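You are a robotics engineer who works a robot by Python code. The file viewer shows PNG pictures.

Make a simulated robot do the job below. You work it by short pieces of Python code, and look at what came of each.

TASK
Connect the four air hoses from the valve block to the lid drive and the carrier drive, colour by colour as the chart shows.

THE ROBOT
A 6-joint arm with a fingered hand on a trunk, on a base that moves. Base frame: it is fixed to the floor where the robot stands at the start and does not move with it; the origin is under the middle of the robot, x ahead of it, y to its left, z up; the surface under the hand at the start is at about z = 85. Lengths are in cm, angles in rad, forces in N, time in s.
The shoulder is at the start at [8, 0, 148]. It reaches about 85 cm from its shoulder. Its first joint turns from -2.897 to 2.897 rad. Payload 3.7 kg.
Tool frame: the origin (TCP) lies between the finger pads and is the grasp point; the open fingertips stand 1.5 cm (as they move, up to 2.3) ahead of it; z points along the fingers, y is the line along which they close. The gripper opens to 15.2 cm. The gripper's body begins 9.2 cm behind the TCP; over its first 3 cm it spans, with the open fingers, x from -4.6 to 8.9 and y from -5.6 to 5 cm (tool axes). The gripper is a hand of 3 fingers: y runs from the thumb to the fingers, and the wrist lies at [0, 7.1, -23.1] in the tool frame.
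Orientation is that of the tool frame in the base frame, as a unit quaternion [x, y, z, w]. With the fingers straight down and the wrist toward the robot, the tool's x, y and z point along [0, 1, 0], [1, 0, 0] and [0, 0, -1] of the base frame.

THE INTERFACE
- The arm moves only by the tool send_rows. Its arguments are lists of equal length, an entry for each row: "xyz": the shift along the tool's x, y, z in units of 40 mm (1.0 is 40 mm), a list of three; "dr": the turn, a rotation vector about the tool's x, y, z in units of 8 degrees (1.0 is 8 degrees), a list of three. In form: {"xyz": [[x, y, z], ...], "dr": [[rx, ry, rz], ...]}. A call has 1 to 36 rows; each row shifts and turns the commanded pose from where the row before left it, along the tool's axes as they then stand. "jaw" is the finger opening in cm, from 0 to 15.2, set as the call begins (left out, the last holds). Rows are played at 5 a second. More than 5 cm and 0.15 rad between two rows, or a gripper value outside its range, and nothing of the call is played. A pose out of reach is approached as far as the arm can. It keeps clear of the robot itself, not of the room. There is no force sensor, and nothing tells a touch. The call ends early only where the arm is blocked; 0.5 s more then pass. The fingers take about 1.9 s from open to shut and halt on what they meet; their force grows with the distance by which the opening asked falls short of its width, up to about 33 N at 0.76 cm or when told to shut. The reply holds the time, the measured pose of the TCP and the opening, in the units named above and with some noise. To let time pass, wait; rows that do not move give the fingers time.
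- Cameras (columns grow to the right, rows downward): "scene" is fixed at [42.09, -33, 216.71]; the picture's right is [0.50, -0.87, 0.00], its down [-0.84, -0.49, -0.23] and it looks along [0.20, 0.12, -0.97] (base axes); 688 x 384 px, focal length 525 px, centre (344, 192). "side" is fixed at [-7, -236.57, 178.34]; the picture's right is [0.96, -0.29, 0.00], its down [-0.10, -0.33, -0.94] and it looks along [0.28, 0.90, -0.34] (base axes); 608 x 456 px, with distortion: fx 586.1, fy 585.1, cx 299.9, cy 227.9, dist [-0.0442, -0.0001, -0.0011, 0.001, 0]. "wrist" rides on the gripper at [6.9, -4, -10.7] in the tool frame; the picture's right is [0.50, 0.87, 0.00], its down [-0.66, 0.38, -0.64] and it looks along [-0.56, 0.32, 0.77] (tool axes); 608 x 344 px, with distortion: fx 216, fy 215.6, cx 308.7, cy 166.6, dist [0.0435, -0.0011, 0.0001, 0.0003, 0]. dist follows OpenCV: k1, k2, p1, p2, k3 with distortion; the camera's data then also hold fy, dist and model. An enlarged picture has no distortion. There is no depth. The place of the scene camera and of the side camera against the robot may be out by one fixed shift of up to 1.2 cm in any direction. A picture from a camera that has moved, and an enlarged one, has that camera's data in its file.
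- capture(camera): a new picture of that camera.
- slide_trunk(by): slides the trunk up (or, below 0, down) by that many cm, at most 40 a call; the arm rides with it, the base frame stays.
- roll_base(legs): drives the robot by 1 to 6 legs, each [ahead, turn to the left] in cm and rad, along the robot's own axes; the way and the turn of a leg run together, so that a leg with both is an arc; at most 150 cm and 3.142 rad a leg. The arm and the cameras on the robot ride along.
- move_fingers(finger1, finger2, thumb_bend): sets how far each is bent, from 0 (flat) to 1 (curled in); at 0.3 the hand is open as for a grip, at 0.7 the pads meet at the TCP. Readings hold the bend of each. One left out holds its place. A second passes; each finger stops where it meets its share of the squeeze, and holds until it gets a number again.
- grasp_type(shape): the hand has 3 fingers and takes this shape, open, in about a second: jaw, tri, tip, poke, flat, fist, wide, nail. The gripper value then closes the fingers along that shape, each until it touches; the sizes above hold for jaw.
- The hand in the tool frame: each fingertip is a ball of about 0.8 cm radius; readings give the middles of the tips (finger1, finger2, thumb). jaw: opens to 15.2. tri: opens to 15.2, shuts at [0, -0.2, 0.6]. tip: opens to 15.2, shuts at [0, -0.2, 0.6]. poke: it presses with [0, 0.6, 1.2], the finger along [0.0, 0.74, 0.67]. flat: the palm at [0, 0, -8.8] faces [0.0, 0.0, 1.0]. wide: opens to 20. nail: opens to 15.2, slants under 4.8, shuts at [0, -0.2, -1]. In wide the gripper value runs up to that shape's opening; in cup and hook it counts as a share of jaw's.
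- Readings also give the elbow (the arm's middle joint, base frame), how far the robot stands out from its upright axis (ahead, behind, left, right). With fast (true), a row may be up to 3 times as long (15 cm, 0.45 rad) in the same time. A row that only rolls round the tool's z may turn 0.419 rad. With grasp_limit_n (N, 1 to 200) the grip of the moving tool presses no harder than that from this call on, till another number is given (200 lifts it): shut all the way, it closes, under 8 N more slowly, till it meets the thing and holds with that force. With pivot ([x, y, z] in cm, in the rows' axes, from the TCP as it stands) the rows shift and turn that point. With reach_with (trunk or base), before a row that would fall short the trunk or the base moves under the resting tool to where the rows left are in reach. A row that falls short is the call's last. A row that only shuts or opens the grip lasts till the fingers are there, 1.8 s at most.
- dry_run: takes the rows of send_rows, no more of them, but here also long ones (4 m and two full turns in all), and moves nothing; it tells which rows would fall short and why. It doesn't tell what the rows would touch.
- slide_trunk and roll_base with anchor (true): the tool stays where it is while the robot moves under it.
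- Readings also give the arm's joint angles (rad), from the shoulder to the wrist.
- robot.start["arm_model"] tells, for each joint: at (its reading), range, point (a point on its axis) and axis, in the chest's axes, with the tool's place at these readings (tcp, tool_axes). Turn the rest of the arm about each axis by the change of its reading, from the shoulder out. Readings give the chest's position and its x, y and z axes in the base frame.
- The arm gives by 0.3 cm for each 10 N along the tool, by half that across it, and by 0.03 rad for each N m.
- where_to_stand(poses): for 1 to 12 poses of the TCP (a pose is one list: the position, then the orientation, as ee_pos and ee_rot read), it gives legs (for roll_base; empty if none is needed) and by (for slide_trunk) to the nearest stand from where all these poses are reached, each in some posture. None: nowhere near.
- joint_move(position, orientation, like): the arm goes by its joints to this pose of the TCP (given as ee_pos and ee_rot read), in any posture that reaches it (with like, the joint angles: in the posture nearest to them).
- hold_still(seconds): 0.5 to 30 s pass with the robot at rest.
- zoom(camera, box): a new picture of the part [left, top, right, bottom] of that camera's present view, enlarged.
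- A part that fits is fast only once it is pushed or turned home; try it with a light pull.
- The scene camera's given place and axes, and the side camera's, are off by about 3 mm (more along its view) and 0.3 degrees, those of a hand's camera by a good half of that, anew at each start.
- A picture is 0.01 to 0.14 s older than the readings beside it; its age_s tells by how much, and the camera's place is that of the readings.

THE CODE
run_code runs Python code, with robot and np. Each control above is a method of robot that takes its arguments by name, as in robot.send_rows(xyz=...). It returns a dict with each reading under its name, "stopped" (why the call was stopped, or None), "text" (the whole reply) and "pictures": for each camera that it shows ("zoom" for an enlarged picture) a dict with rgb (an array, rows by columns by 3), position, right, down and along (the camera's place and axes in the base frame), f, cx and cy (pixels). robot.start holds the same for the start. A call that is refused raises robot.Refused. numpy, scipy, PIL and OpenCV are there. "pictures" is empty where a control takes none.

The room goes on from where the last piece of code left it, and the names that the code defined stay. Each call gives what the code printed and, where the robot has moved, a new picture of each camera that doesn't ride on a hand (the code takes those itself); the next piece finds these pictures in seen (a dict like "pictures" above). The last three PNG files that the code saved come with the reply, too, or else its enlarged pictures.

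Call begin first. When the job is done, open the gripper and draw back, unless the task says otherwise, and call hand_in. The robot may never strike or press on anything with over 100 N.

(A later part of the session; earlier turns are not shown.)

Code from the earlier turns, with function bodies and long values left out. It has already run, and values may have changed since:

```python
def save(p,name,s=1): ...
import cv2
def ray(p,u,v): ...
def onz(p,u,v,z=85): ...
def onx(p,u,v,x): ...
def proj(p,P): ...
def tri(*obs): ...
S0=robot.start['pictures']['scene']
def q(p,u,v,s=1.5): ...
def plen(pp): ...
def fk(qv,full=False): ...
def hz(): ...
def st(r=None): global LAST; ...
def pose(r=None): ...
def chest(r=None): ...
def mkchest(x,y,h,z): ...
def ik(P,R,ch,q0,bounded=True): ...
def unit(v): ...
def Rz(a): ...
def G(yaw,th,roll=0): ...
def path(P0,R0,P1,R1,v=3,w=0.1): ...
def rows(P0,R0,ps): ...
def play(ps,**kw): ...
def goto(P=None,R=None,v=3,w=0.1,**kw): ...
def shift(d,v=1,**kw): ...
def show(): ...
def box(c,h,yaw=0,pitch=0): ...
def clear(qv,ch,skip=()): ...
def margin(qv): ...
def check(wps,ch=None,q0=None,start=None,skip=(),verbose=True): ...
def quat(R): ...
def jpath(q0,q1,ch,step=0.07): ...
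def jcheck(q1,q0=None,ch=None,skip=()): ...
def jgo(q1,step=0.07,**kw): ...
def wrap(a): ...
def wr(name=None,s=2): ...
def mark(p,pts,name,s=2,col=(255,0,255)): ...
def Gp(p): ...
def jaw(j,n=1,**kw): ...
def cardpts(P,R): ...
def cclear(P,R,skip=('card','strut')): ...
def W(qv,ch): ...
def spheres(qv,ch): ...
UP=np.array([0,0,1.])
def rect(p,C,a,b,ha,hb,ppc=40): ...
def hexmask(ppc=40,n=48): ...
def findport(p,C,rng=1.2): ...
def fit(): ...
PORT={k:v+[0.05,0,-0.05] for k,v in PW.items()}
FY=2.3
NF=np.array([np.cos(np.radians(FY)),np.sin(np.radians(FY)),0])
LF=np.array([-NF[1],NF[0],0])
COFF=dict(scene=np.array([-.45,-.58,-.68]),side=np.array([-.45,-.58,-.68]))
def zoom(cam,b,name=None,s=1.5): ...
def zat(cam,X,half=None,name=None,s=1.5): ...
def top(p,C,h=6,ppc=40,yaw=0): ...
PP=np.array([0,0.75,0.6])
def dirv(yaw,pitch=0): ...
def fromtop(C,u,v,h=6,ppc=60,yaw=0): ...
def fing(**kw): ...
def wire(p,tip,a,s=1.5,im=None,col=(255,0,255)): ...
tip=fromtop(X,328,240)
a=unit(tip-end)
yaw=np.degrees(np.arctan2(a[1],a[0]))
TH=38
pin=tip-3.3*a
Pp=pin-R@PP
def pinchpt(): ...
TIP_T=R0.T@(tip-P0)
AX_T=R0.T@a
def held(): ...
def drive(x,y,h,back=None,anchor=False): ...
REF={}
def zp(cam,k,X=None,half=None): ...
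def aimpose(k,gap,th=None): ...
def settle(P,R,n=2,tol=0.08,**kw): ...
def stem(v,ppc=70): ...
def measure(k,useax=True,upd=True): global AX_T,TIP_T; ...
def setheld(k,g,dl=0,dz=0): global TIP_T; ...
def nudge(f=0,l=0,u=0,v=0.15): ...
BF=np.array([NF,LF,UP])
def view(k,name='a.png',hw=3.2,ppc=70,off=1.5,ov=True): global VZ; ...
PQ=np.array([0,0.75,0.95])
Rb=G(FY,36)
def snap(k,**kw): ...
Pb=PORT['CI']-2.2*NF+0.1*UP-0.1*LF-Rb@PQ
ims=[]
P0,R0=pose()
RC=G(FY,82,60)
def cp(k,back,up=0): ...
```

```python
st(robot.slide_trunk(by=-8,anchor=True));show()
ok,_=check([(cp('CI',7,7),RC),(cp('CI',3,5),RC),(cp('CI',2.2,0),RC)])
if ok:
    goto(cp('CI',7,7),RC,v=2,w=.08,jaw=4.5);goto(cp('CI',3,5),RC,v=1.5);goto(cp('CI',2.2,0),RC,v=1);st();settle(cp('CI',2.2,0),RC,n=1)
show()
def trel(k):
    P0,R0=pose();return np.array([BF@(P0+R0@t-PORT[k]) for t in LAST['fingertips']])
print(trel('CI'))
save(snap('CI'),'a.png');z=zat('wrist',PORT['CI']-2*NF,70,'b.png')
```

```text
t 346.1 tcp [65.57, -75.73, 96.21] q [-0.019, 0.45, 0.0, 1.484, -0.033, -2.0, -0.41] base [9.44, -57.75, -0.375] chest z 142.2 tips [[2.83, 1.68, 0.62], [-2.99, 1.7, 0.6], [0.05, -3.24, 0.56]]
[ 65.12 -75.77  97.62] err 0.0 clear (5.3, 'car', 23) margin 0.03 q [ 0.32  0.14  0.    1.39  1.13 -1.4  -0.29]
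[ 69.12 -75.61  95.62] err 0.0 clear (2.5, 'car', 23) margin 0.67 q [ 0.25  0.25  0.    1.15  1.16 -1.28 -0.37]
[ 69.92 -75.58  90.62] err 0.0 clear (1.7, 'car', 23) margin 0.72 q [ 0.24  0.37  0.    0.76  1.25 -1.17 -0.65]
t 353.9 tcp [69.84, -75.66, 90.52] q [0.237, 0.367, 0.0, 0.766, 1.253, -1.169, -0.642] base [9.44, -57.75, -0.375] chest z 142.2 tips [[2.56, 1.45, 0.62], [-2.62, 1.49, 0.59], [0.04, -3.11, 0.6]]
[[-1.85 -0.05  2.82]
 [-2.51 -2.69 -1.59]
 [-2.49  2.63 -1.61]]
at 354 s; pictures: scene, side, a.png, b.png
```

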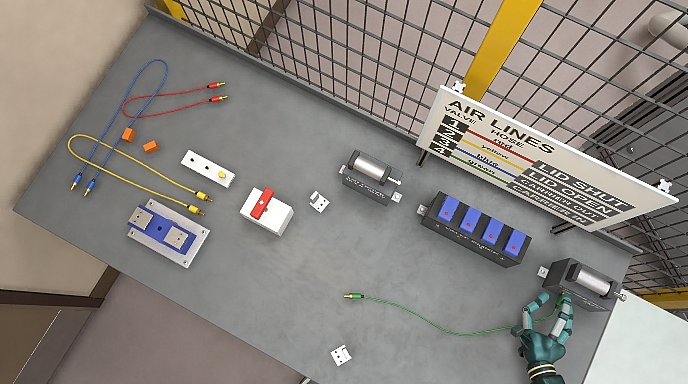

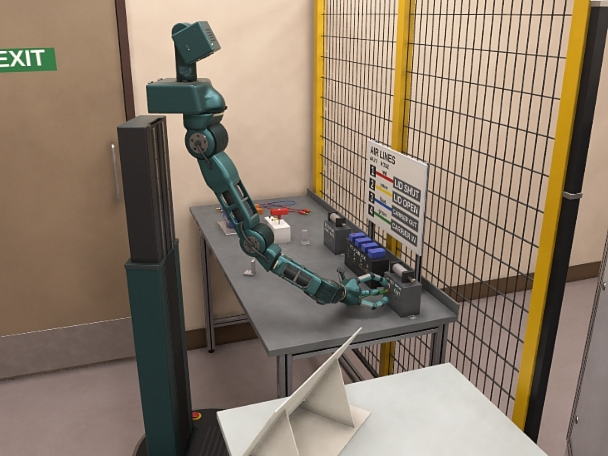

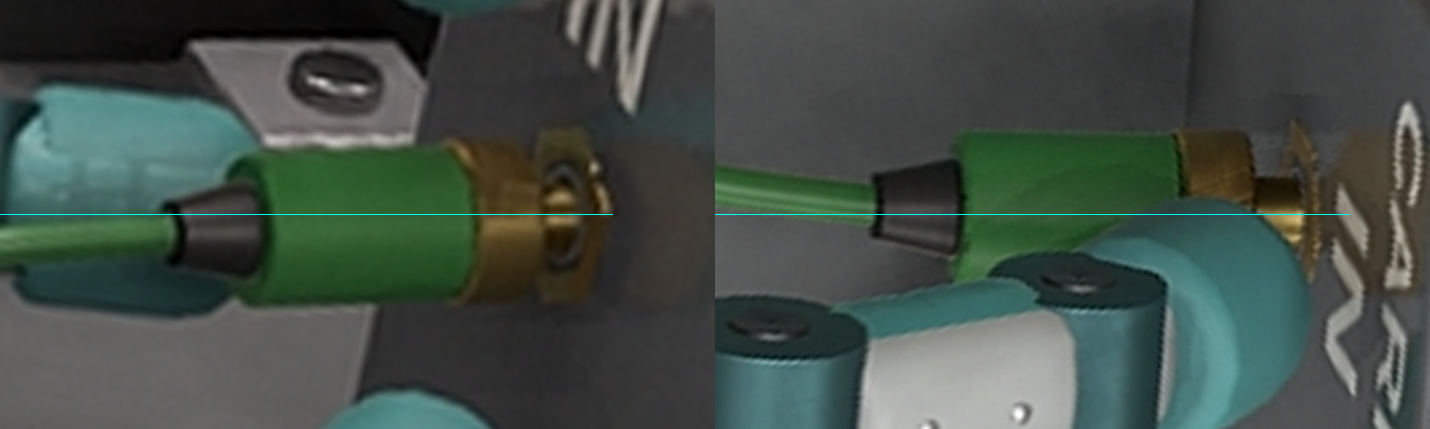

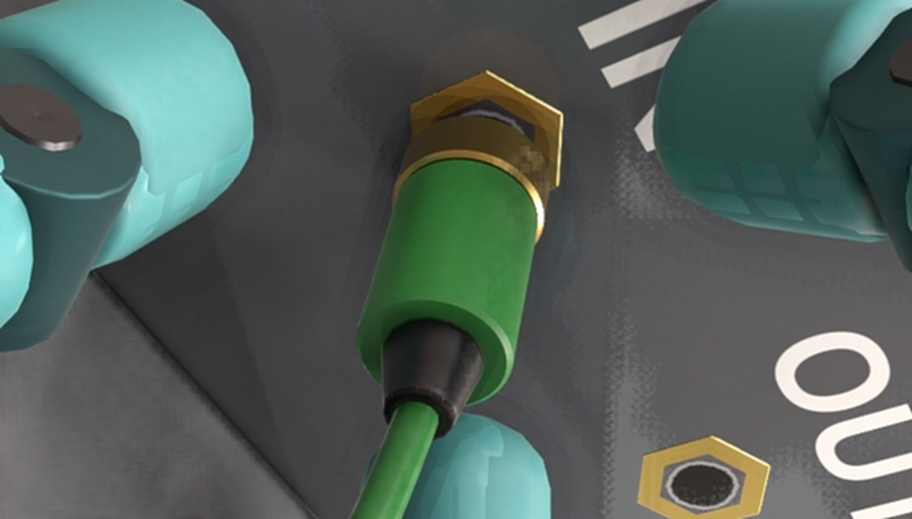

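```python
goto(cp('CI',4.1,-0.03),RC,v=0.6);st();settle(cp('CI',4.1,-0.03),RC,n=1)
CMD=pose()[0].copy()
def nudge(f=0,l=0,u=0,v=0.15):
    global CMD
    P0,R0=pose();d=f*NF+l*LF+u*UP;CMD=CMD+d
    play(path(P0,R0,P0+d,R0,v));st();P1,R1=pose();dv=R1.T@(CMD-P1)
    print('give',BF@(CMD-P1),'force~',(BF@(R1@(dv/[.015,.015,.03]))).round(0))
jaw(0,grasp_limit_n=200);st();print(trel('CI'),LAST['bend']);ims=[snap('CI')]
nudge(0.4);print(trel('CI').mean(0));ims.append(snap('CI'))
nudge(0.4);print(trel('CI').mean(0));ims.append(snap('CI'))
save(np.vstack(ims),'a.png',0.9);z=zat('wrist',PORT['CI']-2*NF,70,'b.png',1)
```

```text
[[-4.    0.1   0.92]
 [-4.36 -0.87 -0.3 ]
 [-4.35  0.76 -0.19]] [0.7, 0.69, 0.69]
give [ 0.53  0.15 -0.12] force~ [17. 10. -6.]
[-4.26 -0.12  0.16]
give [ 0.57  0.14 -0.18] force~ [ 18.   9. -10.]
[-3.9  -0.12  0.22]
at 363 s; pictures: scene, side, a.png, b.png
```

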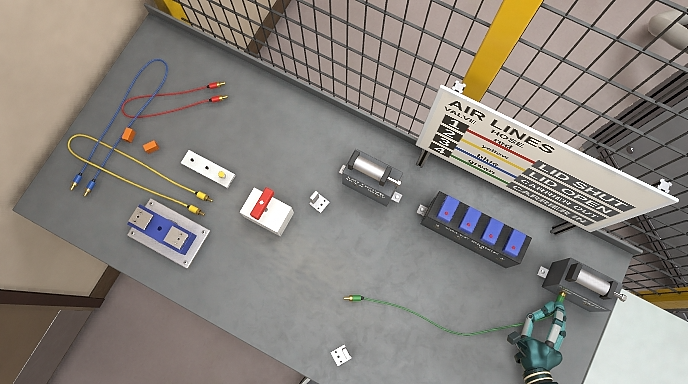

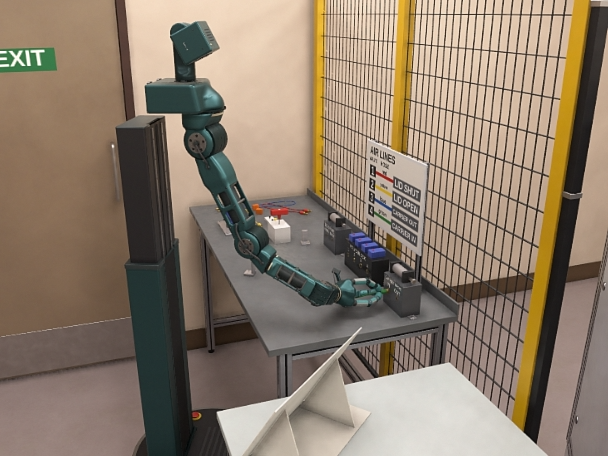

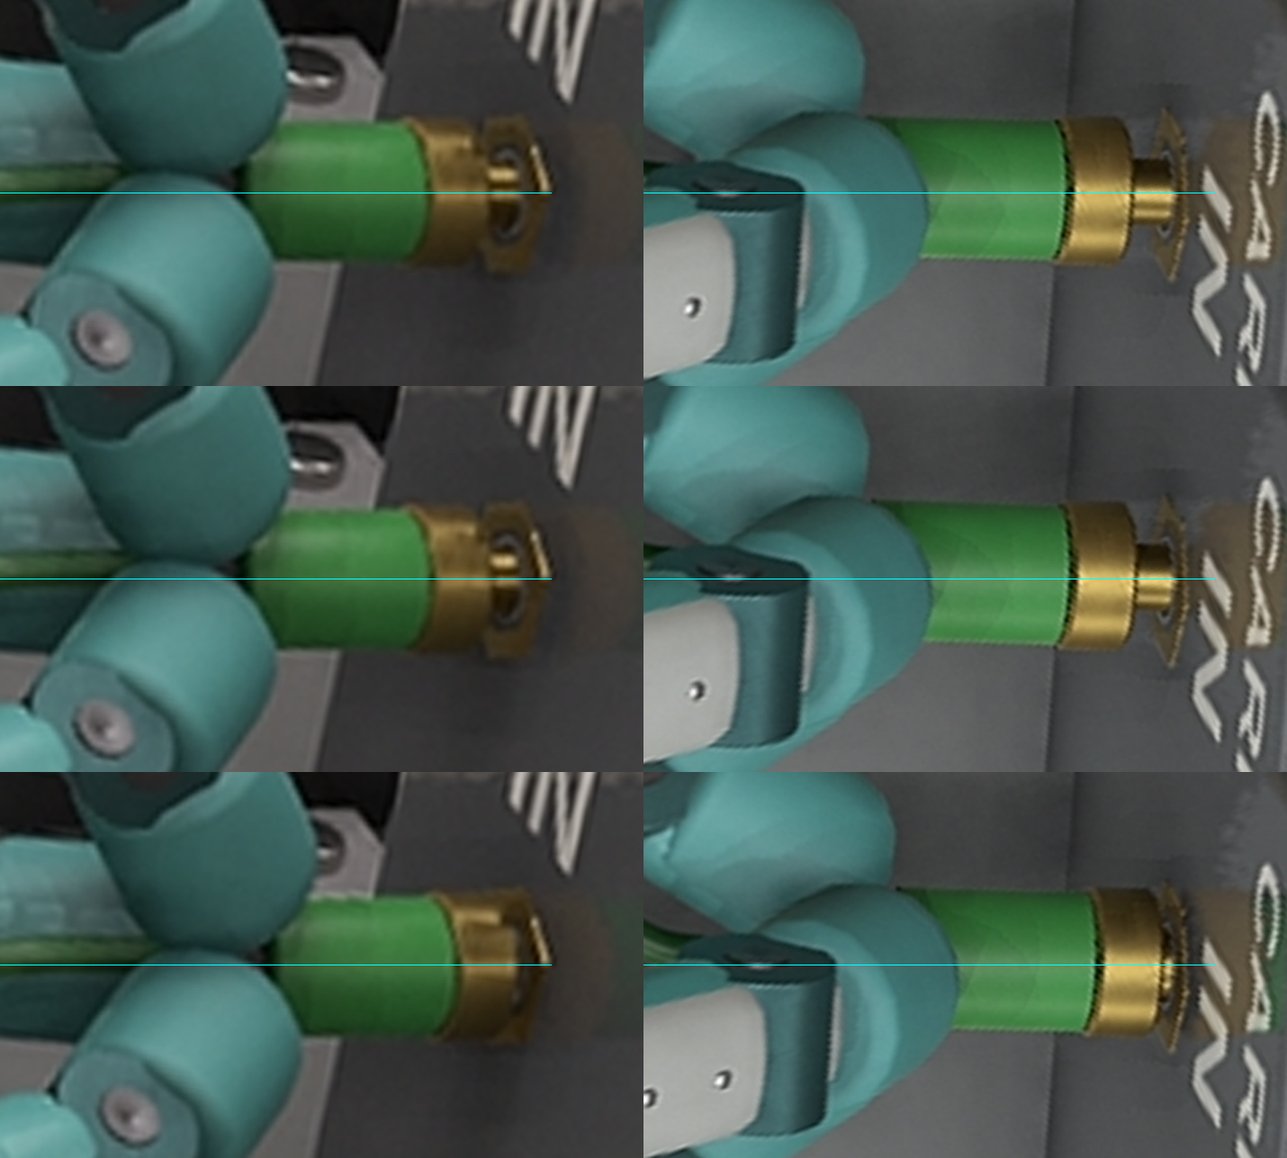

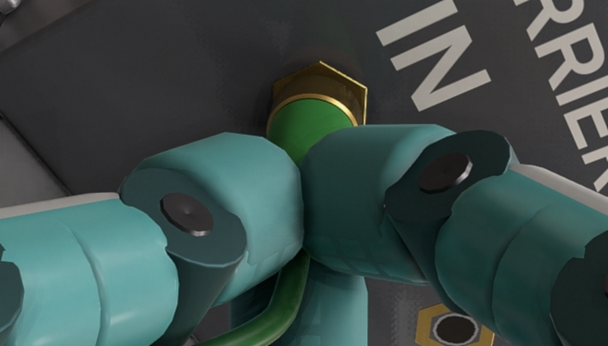

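```python
ims=[]
nudge(0.3);print(trel('CI').mean(0));ims.append(snap('CI'))
nudge(0.3);print(trel('CI').mean(0));ims.append(snap('CI'))
nudge(-1.1,v=.3);jaw(3.5);st();ims.append(snap('CI'))
save(np.vstack(ims),'a.png',0.9);z=zat('wrist',PORT['CI']-2*NF,70,'b.png',1)
```

```text
give [ 0.61  0.13 -0.2 ] force~ [ 20.   9. -11.]
[-3.65 -0.11  0.24]
give [ 0.9   0.13 -0.2 ] force~ [ 30.   9. -10.]
[-3.64 -0.11  0.24]
give [-0.14  0.08 -0.23] force~ [ -6.   5. -16.]
at 369 s; pictures: scene, side, a.png, b.png
```

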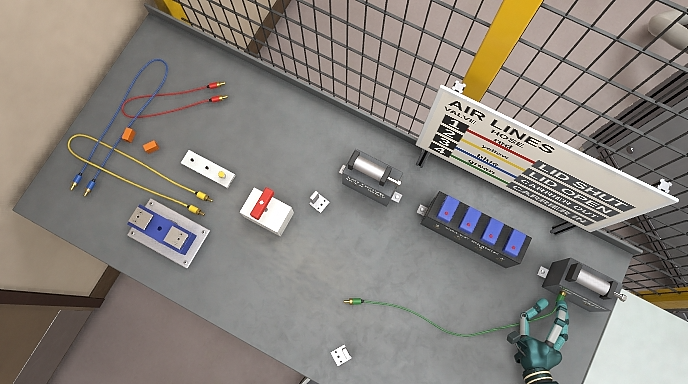

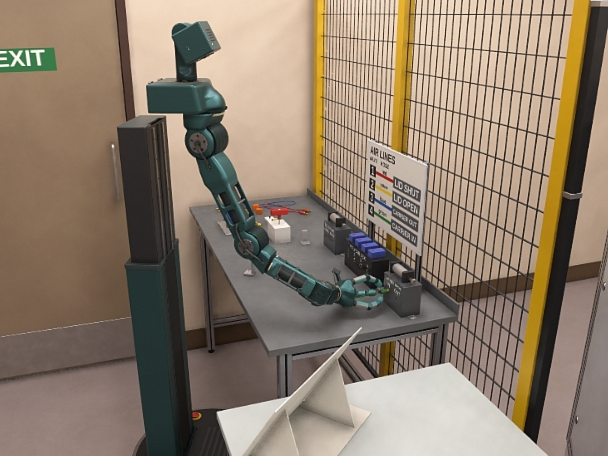

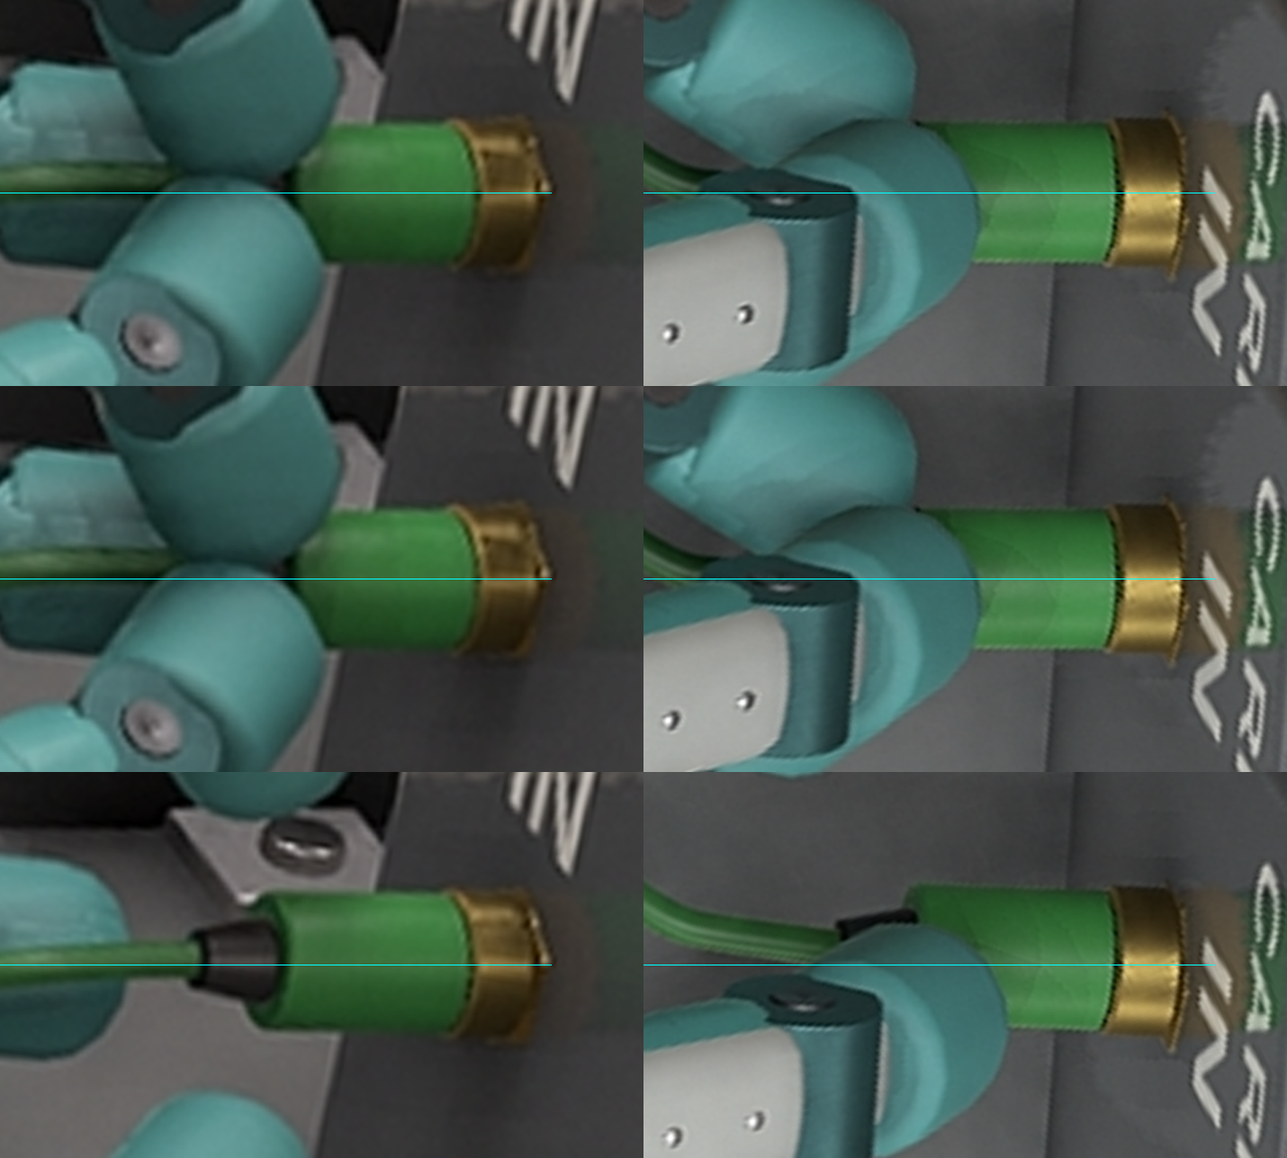

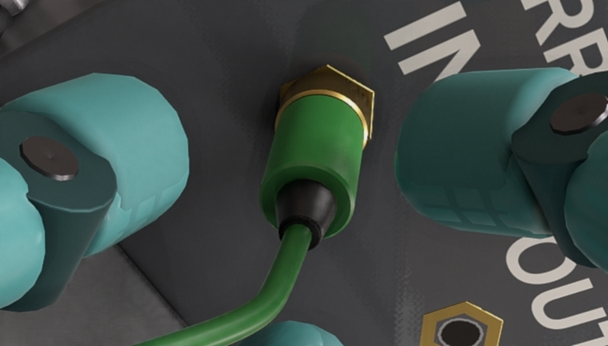

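```python
def leave(k):
    jaw(4.5);goto(cp(k,5,5),RC,v=1.2);goto(cp(k,9,8),RC,v=2)
leave('CI')
goto([60,-68,99],G(FY,48),v=2,w=.08)
fing(thumb_bend=1.0);fing(finger1=0.6,finger2=0.6)
for k in ('LO','LS'):
    z=zat('side',PORT[k]);X,s=findport(z,PORT[k],rng=1.6);REF[k,'side']=PORT[k]-X;print(k,(X-PORT[k])@np.array([LF,UP]).T,round(s,2))
S0c=dict(S0);S0c['position']=S0['position']+COFF['scene']
def lookdown(u,v,name='a.png',h=6):
    global LX
    LX=onz(S0c,u,v,85.75);z=zat('scene',LX);save(top(z,LX,h,60),name);print(LX)
lookdown(352,300)
```

```text
bend [0.58, 0.58, 1.0] [[2.57, 1.5, 0.59], [-2.58, 1.52, 0.58], [-0.02, 2.84, -4.23]]
bend [0.6, 0.6, 1.0] [[2.29, 1.28, 0.57], [-2.31, 1.29, 0.65], [0.07, 2.95, -3.96]]
LO [0.55 0.75] 0.04
LS [-0.65  1.6 ] 0.0
[ 46.41 -33.07  85.75]
at 379 s; pictures: scene, side, a.png
```

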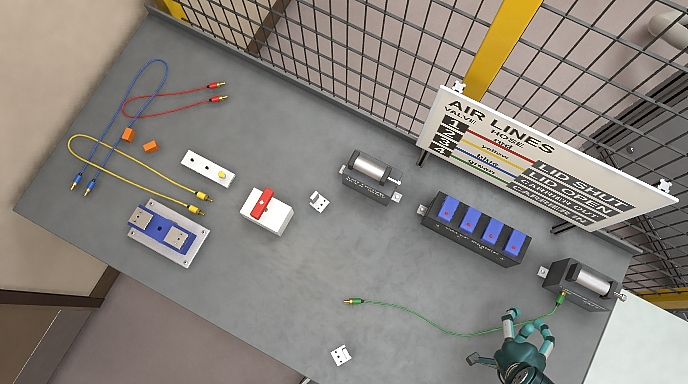

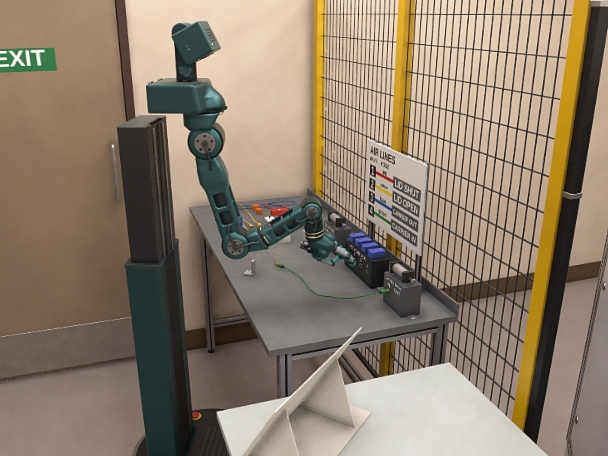

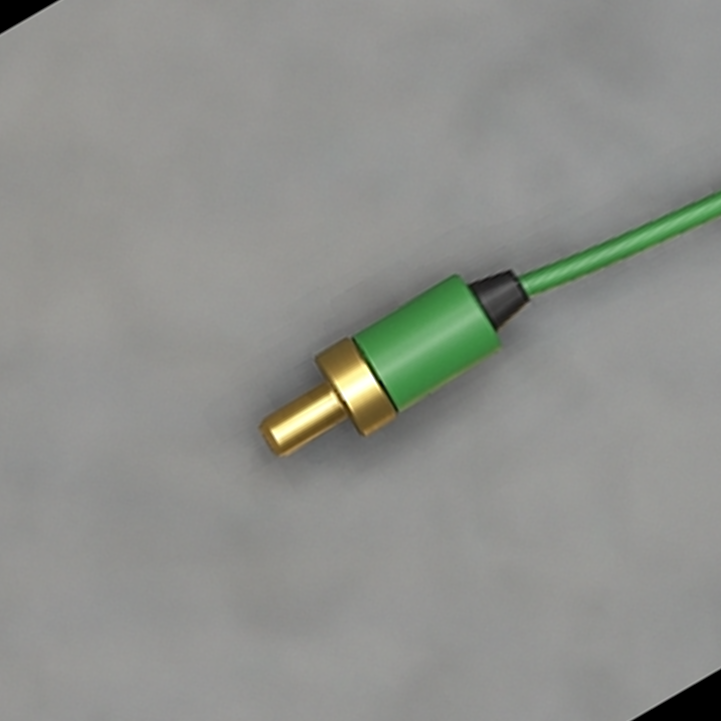

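```python
def setplug(t,e,h=6):
    global tip,a,yaw,Rp,Pp,pin
    tip=fromtop(LX,*t,h=h);end=fromtop(LX,*e,h=h);a=unit(tip-end);yaw=np.degrees(np.arctan2(a[1],a[0]))
    print('tip',tip,'yaw',round(yaw,1),'len',round(np.linalg.norm(tip-end),2));replan()
def replan():
    global Rp,Pp,pin
    Rp=G(yaw,TH);pin=tip-3.3*a;Pp=pin-Rp@PP
def hoverview(name='a.png'):
    z=zat('wrist',pin,80);z2=zat('scene',pin);save(np.hstack([wire(z,tip,a,1.3),wire(z2,tip,a,1.3)[:449,100:-100]]),name)
setplug((267,441),(522,286))
wp=[([55,-50,98],G(50,42)),(Pp+[0,0,8],Rp),(Pp+[0,0,2.5],Rp)]
ok,_=check(wp)
if ok:
    for P,R in wp: goto(P,R,v=2)
st();show();hoverview()
```

```text
tip [ 45.06 -31.52  85.75] yaw 121.3 len 4.97
[ 55. -50.  98.] err 1.48 clear (11.8, 'valve', 23) margin 0.0 q [-0.46  0.08  0.    2.02  0.04 -2.01 -0.77]
[ 47.28 -35.16  93.76] err 1.34 clear (7.6, 'br1', 23) margin 0.0 q [-0.86  0.3   0.    1.61 -0.04 -1.91 -1.65]
[ 47.28 -35.16  88.26] err 0.0 clear (2.8, 'table', 24) margin 0.19 q [-0.86  0.29  0.    1.43 -0.04 -1.71 -1.64]
t 379.4 tcp [60.0, -67.96, 98.99] q [-0.122, 0.122, 0.0, 2.009, 0.052, -1.997, -0.265] base [9.44, -57.75, -0.375] chest z 142.23 tips [[2.29, 1.28, 0.57], [-2.31, 1.29, 0.65], [0.07, 2.95, -3.96]]
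at 379 s; pictures: scene, side, a.png
```

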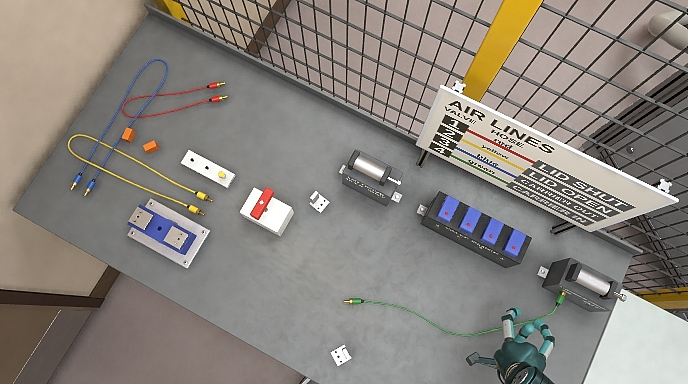

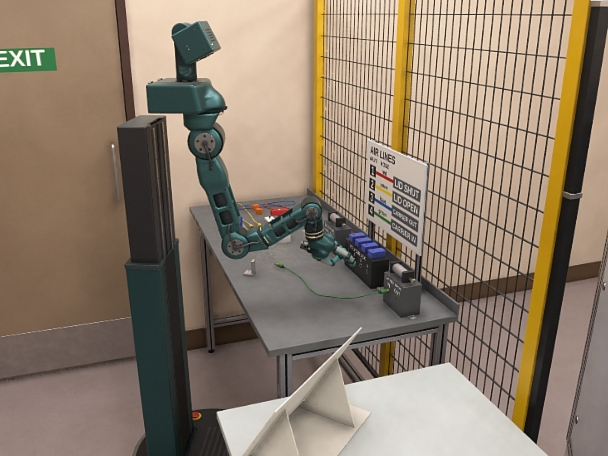

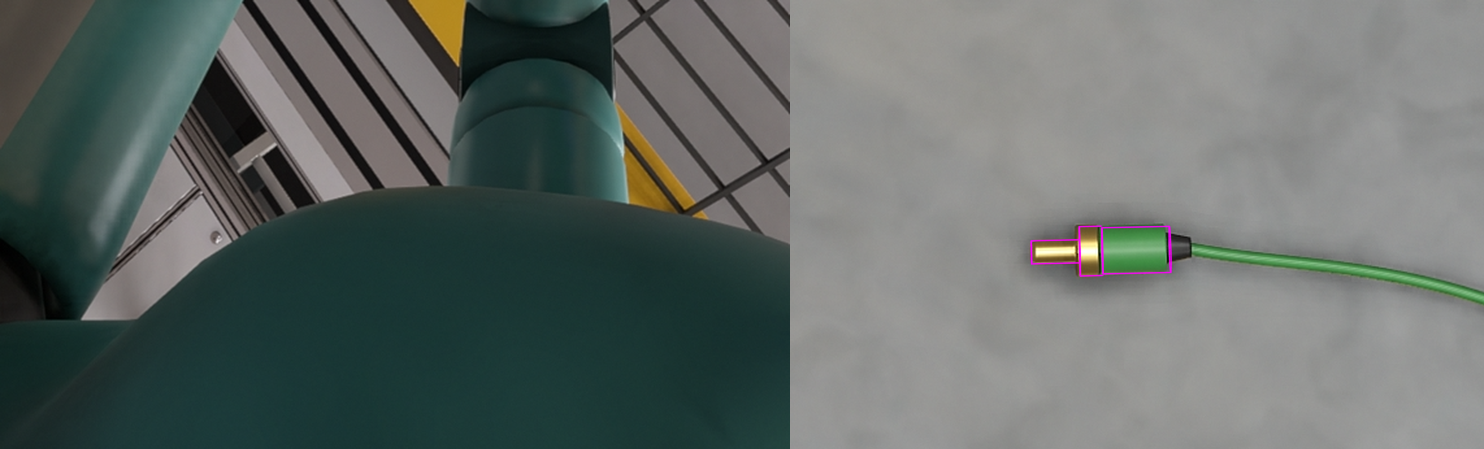

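```python
def trunk(z,anchor=True):
    by=min(z-LAST['chest position'][2],LAST['trunk travel left (down, up)'][1])
    if abs(by)>0.3: r=st(robot.slide_trunk(by=float(by),anchor=anchor));print('trunk',r['stopped'],r['chest position'][2])
def run(wp,v=2,w=0.08,skip=(),**kw):
    ok,_=check(wp,skip=skip)
    if not ok: print('NOT RUN');return False
    for P,R in wp:
        r=goto(P,R,v=v,w=w,**kw)
        if r['stopped']: return False
    st();return True
trunk(148)
if run(wp): show();hoverview()
```

```text
trunk None 147.96
[ 55. -50.  98.] err 0.0 clear (11.9, 'valve', 23) margin 0.11 q [-0.47  0.07  0.    1.85  0.03 -1.9  -0.77]
[ 47.28 -35.16  93.76] err 0.0 clear (7.6, 'br1', 23) margin 0.12 q [-0.86  0.28  0.    1.42 -0.04 -1.71 -1.64]
[ 47.28 -35.16  88.26] err 0.0 clear (2.8, 'table', 24) margin 0.41 q [-0.86  0.3   0.    1.18 -0.04 -1.49 -1.63]
off by [-0.08 -0.25  0.16] 0.2
t 388.9 tcp [47.19, -35.02, 88.27] q [-0.86, 0.298, 0.0, 1.199, -0.035, -1.494, -1.632] base [9.44, -57.75, -0.375] chest z 147.96 tips [[2.29, 1.28, 0.57], [-2.31, 1.29, 0.65], [0.07, 2.95, -3.96]]
at 389 s; pictures: scene, side, a.png
```

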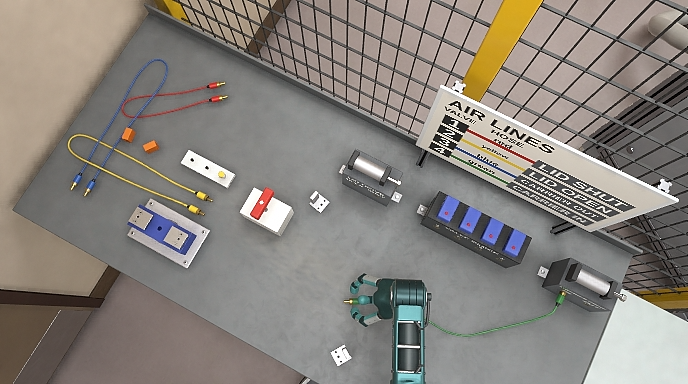

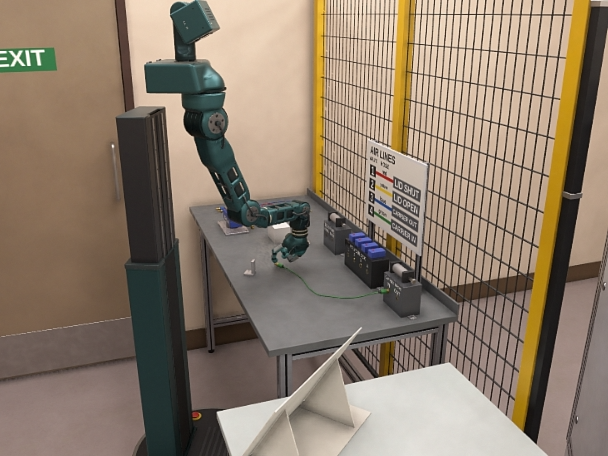

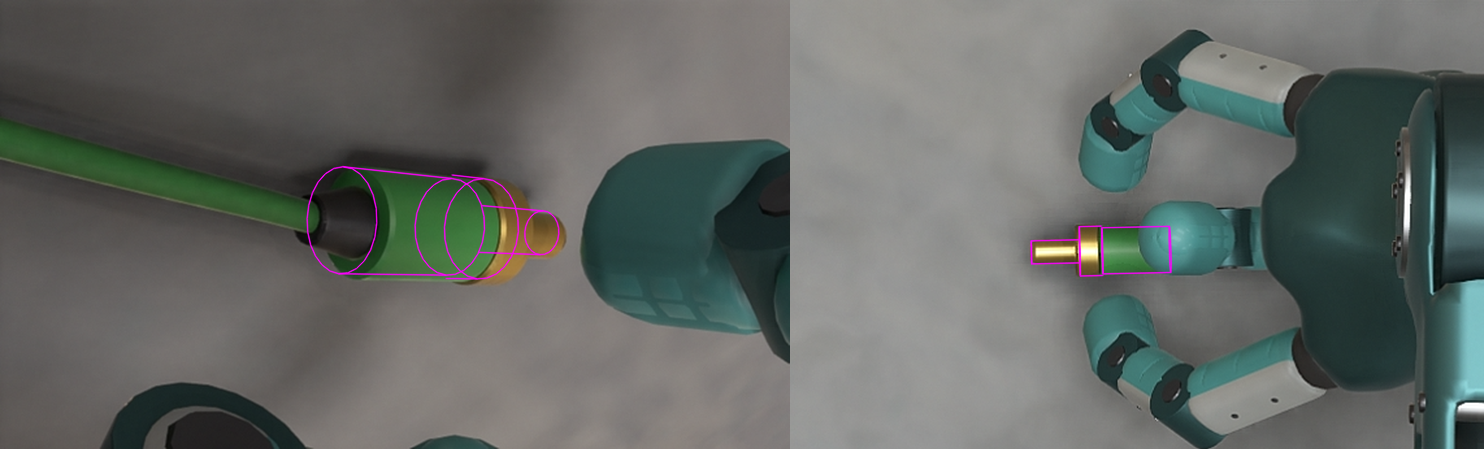

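```python
def grab():
    global TIP_T,AX_T
    goto(Pp+[0,0,0.1],Rp,v=0.7);st()
    fing(finger1=0.7,finger2=0.7);print('pinch',pinchpt(),'want',pin)
    P0,R0=pose();TIP_T=R0.T@(tip-P0);AX_T=R0.T@a;TIP_T[0]=(LAST['fingertips'][0][0]+LAST['fingertips'][1][0])/2
    play(path(P0,R0,P0+[0,0,2.5],R0,0.5));st();print(LAST['fingertips'][:2])
grab()
Pa,Ra=aimpose('V4',2.0)
wp=[([52,-40,94],G(90,TH)),([59,-50,95],G(40,TH)),(Pa+[-2,0,2],Ra),(Pa,Ra)]
if run(wp,v=1.5,w=.06):
    settle(Pa,Ra,v=1);show();view('V4');measure('V4',upd=False)
```

```text
bend [0.64, 0.64, 1.0] [[1.38, 0.82, 1.06], [-1.25, 0.87, 1.11], [0.07, 2.95, -3.96]]
pinch [ 46.6  -34.11  86.05] want [ 46.78 -34.34  85.75]
[[1.27, 0.8, 1.07], [-1.3, 0.66, 1.15]]
[ 52. -40.  94.] err 0.0 clear (3.3, 'table', 24) margin 0.25 q [-0.71  0.21  0.    1.53 -0.03 -1.76 -1.24]
[ 59. -50.  95.] err 0.0 clear (7.9, 'table', 24) margin 0.18 q [-0.52  0.18  0.    1.62 -0.02 -1.83 -0.56]
[ 63.85 -59.34  93.16] err 0.0 clear (6.9, 'valve', 23) margin 0.19 q [-0.4   0.25  0.    1.45 -0.   -1.73 -0.01]
[ 65.85 -59.34  91.16] err 0.0 clear (4.9, 'valve', 23) margin 0.39 q [-0.4   0.31  0.    1.28 -0.   -1.62 -0.01]
t 406.2 tcp [65.74, -59.3, 91.09] q [-0.403, 0.311, 0.0, 1.279, 0.0, -1.62, -0.009] base [9.44, -57.75, -0.375] chest z 147.96 tips [[1.27, 0.8, 1.07], [-1.3, 0.66, 1.15], [0.07, 2.95, -3.96]]
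side len 0.13 slope -1.5; scene len 1.04 slope 4.8; tip [-2.06 -0.17 -0.04] [0.03, 0.03] yaw,pitch [-4.11  3.59]
at 406 s; pictures: scene, side, a.png
```

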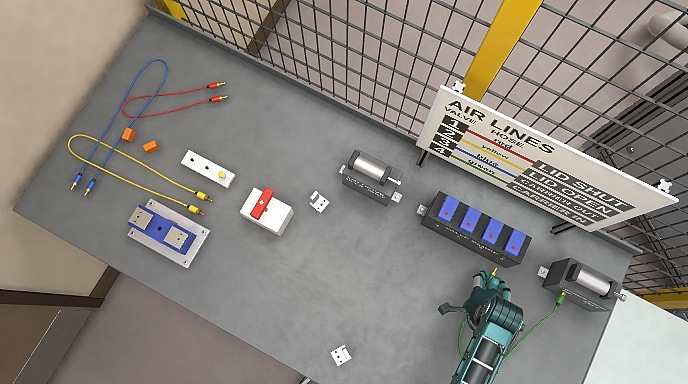

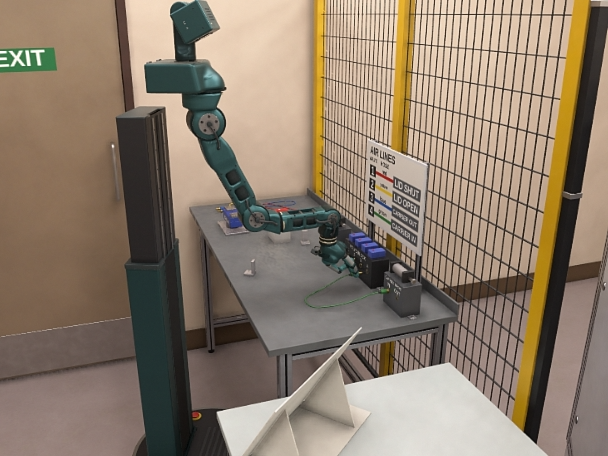

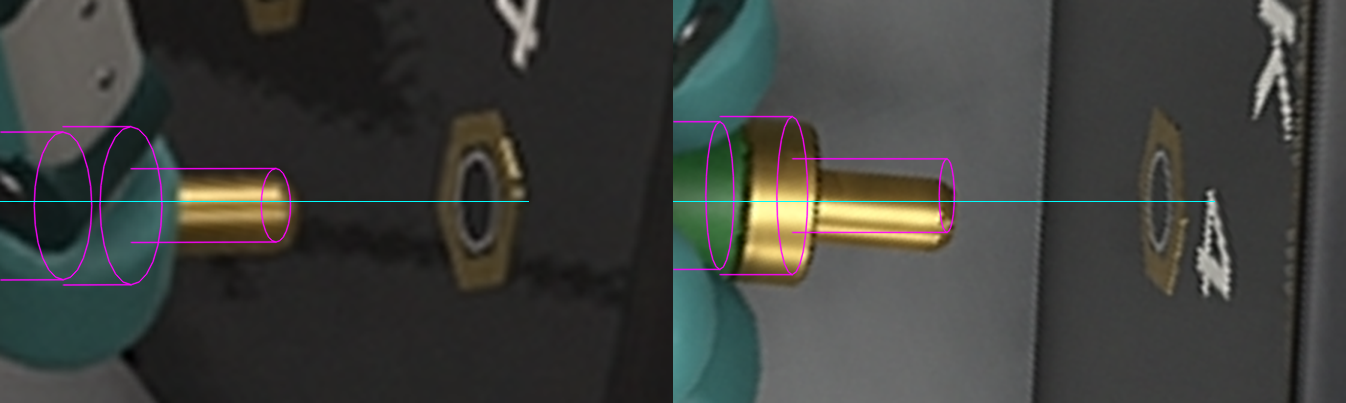

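```python
def stem(v,k,ppc=70):
    im=v['rgb'].astype(np.float32);H,Wd=im.shape[:2]
    br=cv2.GaussianBlur((im[...,0]-im[...,2])/(im[...,0]+im[...,2]+30),(0,0),1.0)
    m=(br>0.16)|((im[...,0]>190)&(im[...,0]-im[...,2]>35))
    up=proj(v,PORT[k])[0];m[:,int(up-0.42*ppc):]=False
    u0,v0=proj(v,held()[0]-0.6*held()[1])
    m[:max(0,int(v0-0.85*ppc))]=False;m[int(v0+0.85*ppc):]=False
    n,lab,stt,cen=cv2.connectedComponentsWithStats(m.astype(np.uint8))
    ys,xs=np.nonzero(m&(stt[lab,4]>300));i=np.argmin((xs-u0)**2+(ys-v0)**2);mm=lab==lab[ys[i],xs[i]]
    cols=np.nonzero(mm.sum(0)>0.25*ppc)[0];xe=cols.max()
    U=[];C=[]
    for x in range(max(0,int(xe-1.25*ppc)),int(xe-0.25*ppc)):
        y=np.nonzero(mm[:,x])[0]
        if len(y) and 0.62*ppc<y.max()-y.min()+1<0.88*ppc: U.append(x);C.append((y.max()+y.min())/2)
    c=np.polyfit(U,C,1)
    if len(U)<0.5*ppc: c=np.array([0,np.mean(C)])
    return xe,c,len(U)/ppc
def measure(k,useax=True,upd=True):
    global TIP_T,AX_T
    ob=[];ns=[]
    for cam in ('side','scene'):
        v=VZ[cam+'r'];xe,c,L=stem(v,k)
        xt=xe-0.25*70*abs(v['along']@NF)-(2 if cam=='side' else 0)
        ob.append((v,xt,np.polyval(c,xt)))
        ns.append(np.cross(ray(v,xt,np.polyval(c,xt))[1],ray(v,xt-70,np.polyval(c,xt-70))[1]));print(cam,'len',round(L,2),'slope',round(np.degrees(c[0]),1),end='; ')
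    T,e=tri(*ob);ax=unit(np.cross(*ns));ax*=np.sign(ax@NF)
    print('tip',BF@(T-PORT[k]),e,'yaw,pitch',np.degrees((BF@ax)[1:]))
    if upd:
        P0,R0=pose();TIP_T=R0.T@(T-P0)
        if useax: AX_T=R0.T@ax
    return BF@(T-PORT[k])
measure('V4')
Pa,Ra=aimpose('V4',1.0);goto(Pa,Ra,v=0.5,w=.03);st()
view('V4',ov=False);m=measure('V4',useax=False)
```

```text
side len 0.84 slope -0.3; scene len 1.0 slope 5.0; tip [-2.08 -0.16 -0.04] [0.0, 0.0] yaw,pitch [-4.45  2.55]
side len 0.51 slope -0.3; scene len 1.0 slope -0.3; tip [-1.   -0.03 -0.07] [0.01, 0.01] yaw,pitch [0.37 0.14]
at 408 s; pictures: scene, side, a.png
```

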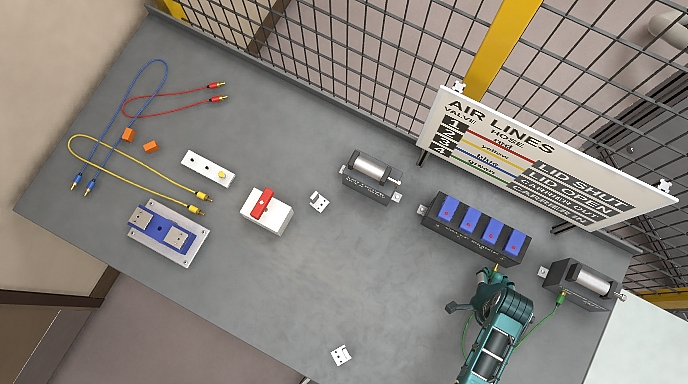

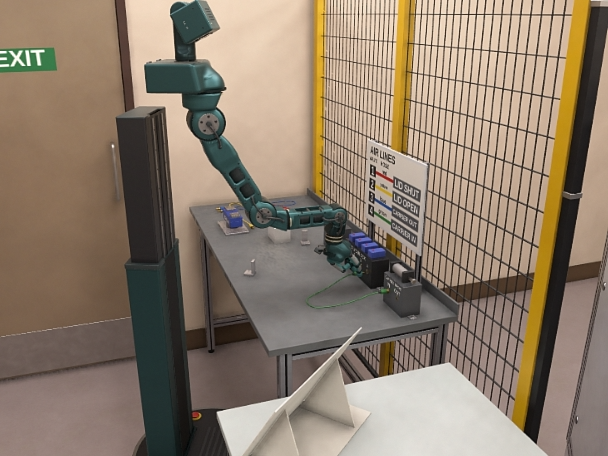

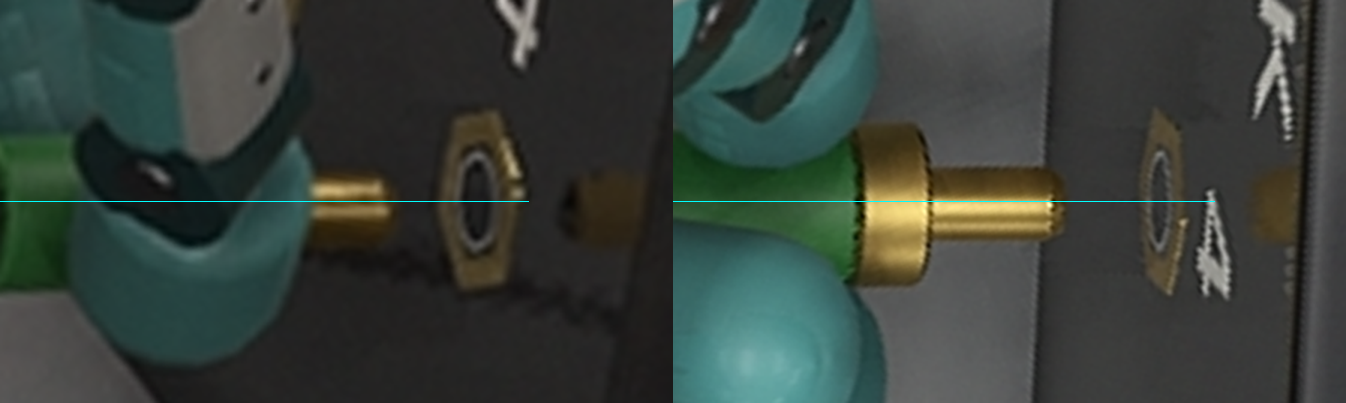

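```python
def insert(k,m):
    global CMD
    CMD=pose()[0].copy()
    nudge(-m[0]-0.5,-m[1],-m[2]);ims=[snap(k,off=1.9)]
    nudge(0.9);ims.append(snap(k,off=1.9));save(np.vstack(ims),'a.png')
insert('V4',m)
```

```text
give [-0.07  0.16  0.07] force~ [-3. 10.  2.]
give [ 0.05  0.08 -0.05] force~ [ 2.  5. -1.]
at 411 s; pictures: scene, side, a.png
```

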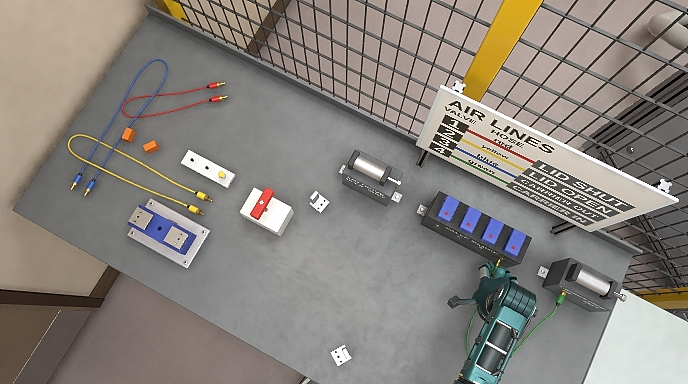

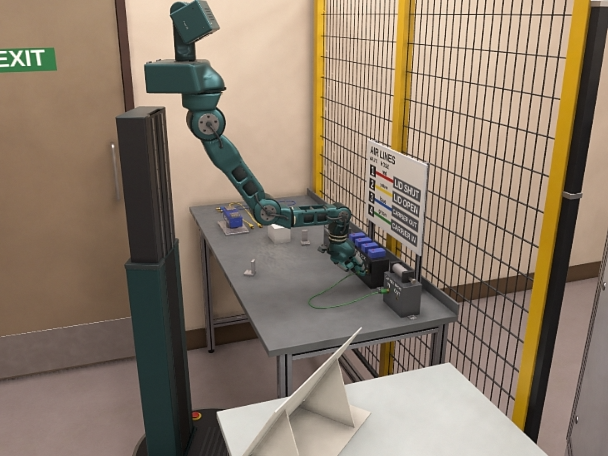

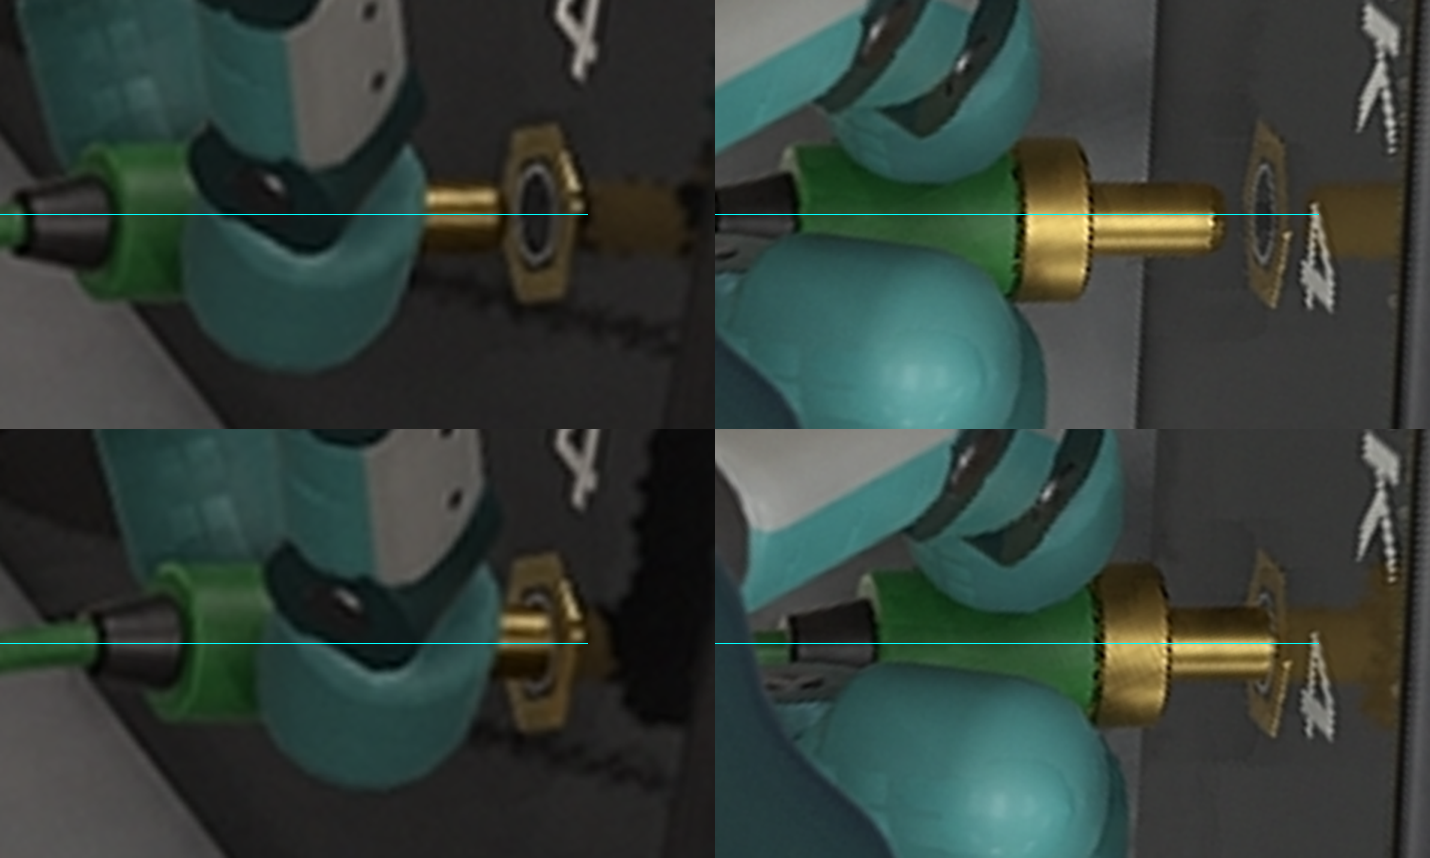

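```python
ims=[]
nudge(0.55);ims.append(snap('V4',off=1.9))
nudge(0.45);ims.append(snap('V4',off=1.9));save(np.vstack(ims),'a.png');print(LAST['fingertips'])
```

```text
give [0.02 0.14 0.13] force~ [3. 9. 6.]
give [0.36 0.14 0.05] force~ [21.  9.  8.]
[[1.27, 0.8, 1.07], [-1.24, 0.71, 1.1], [0.07, 2.95, -3.96]]
at 415 s; pictures: scene, side, a.png
```

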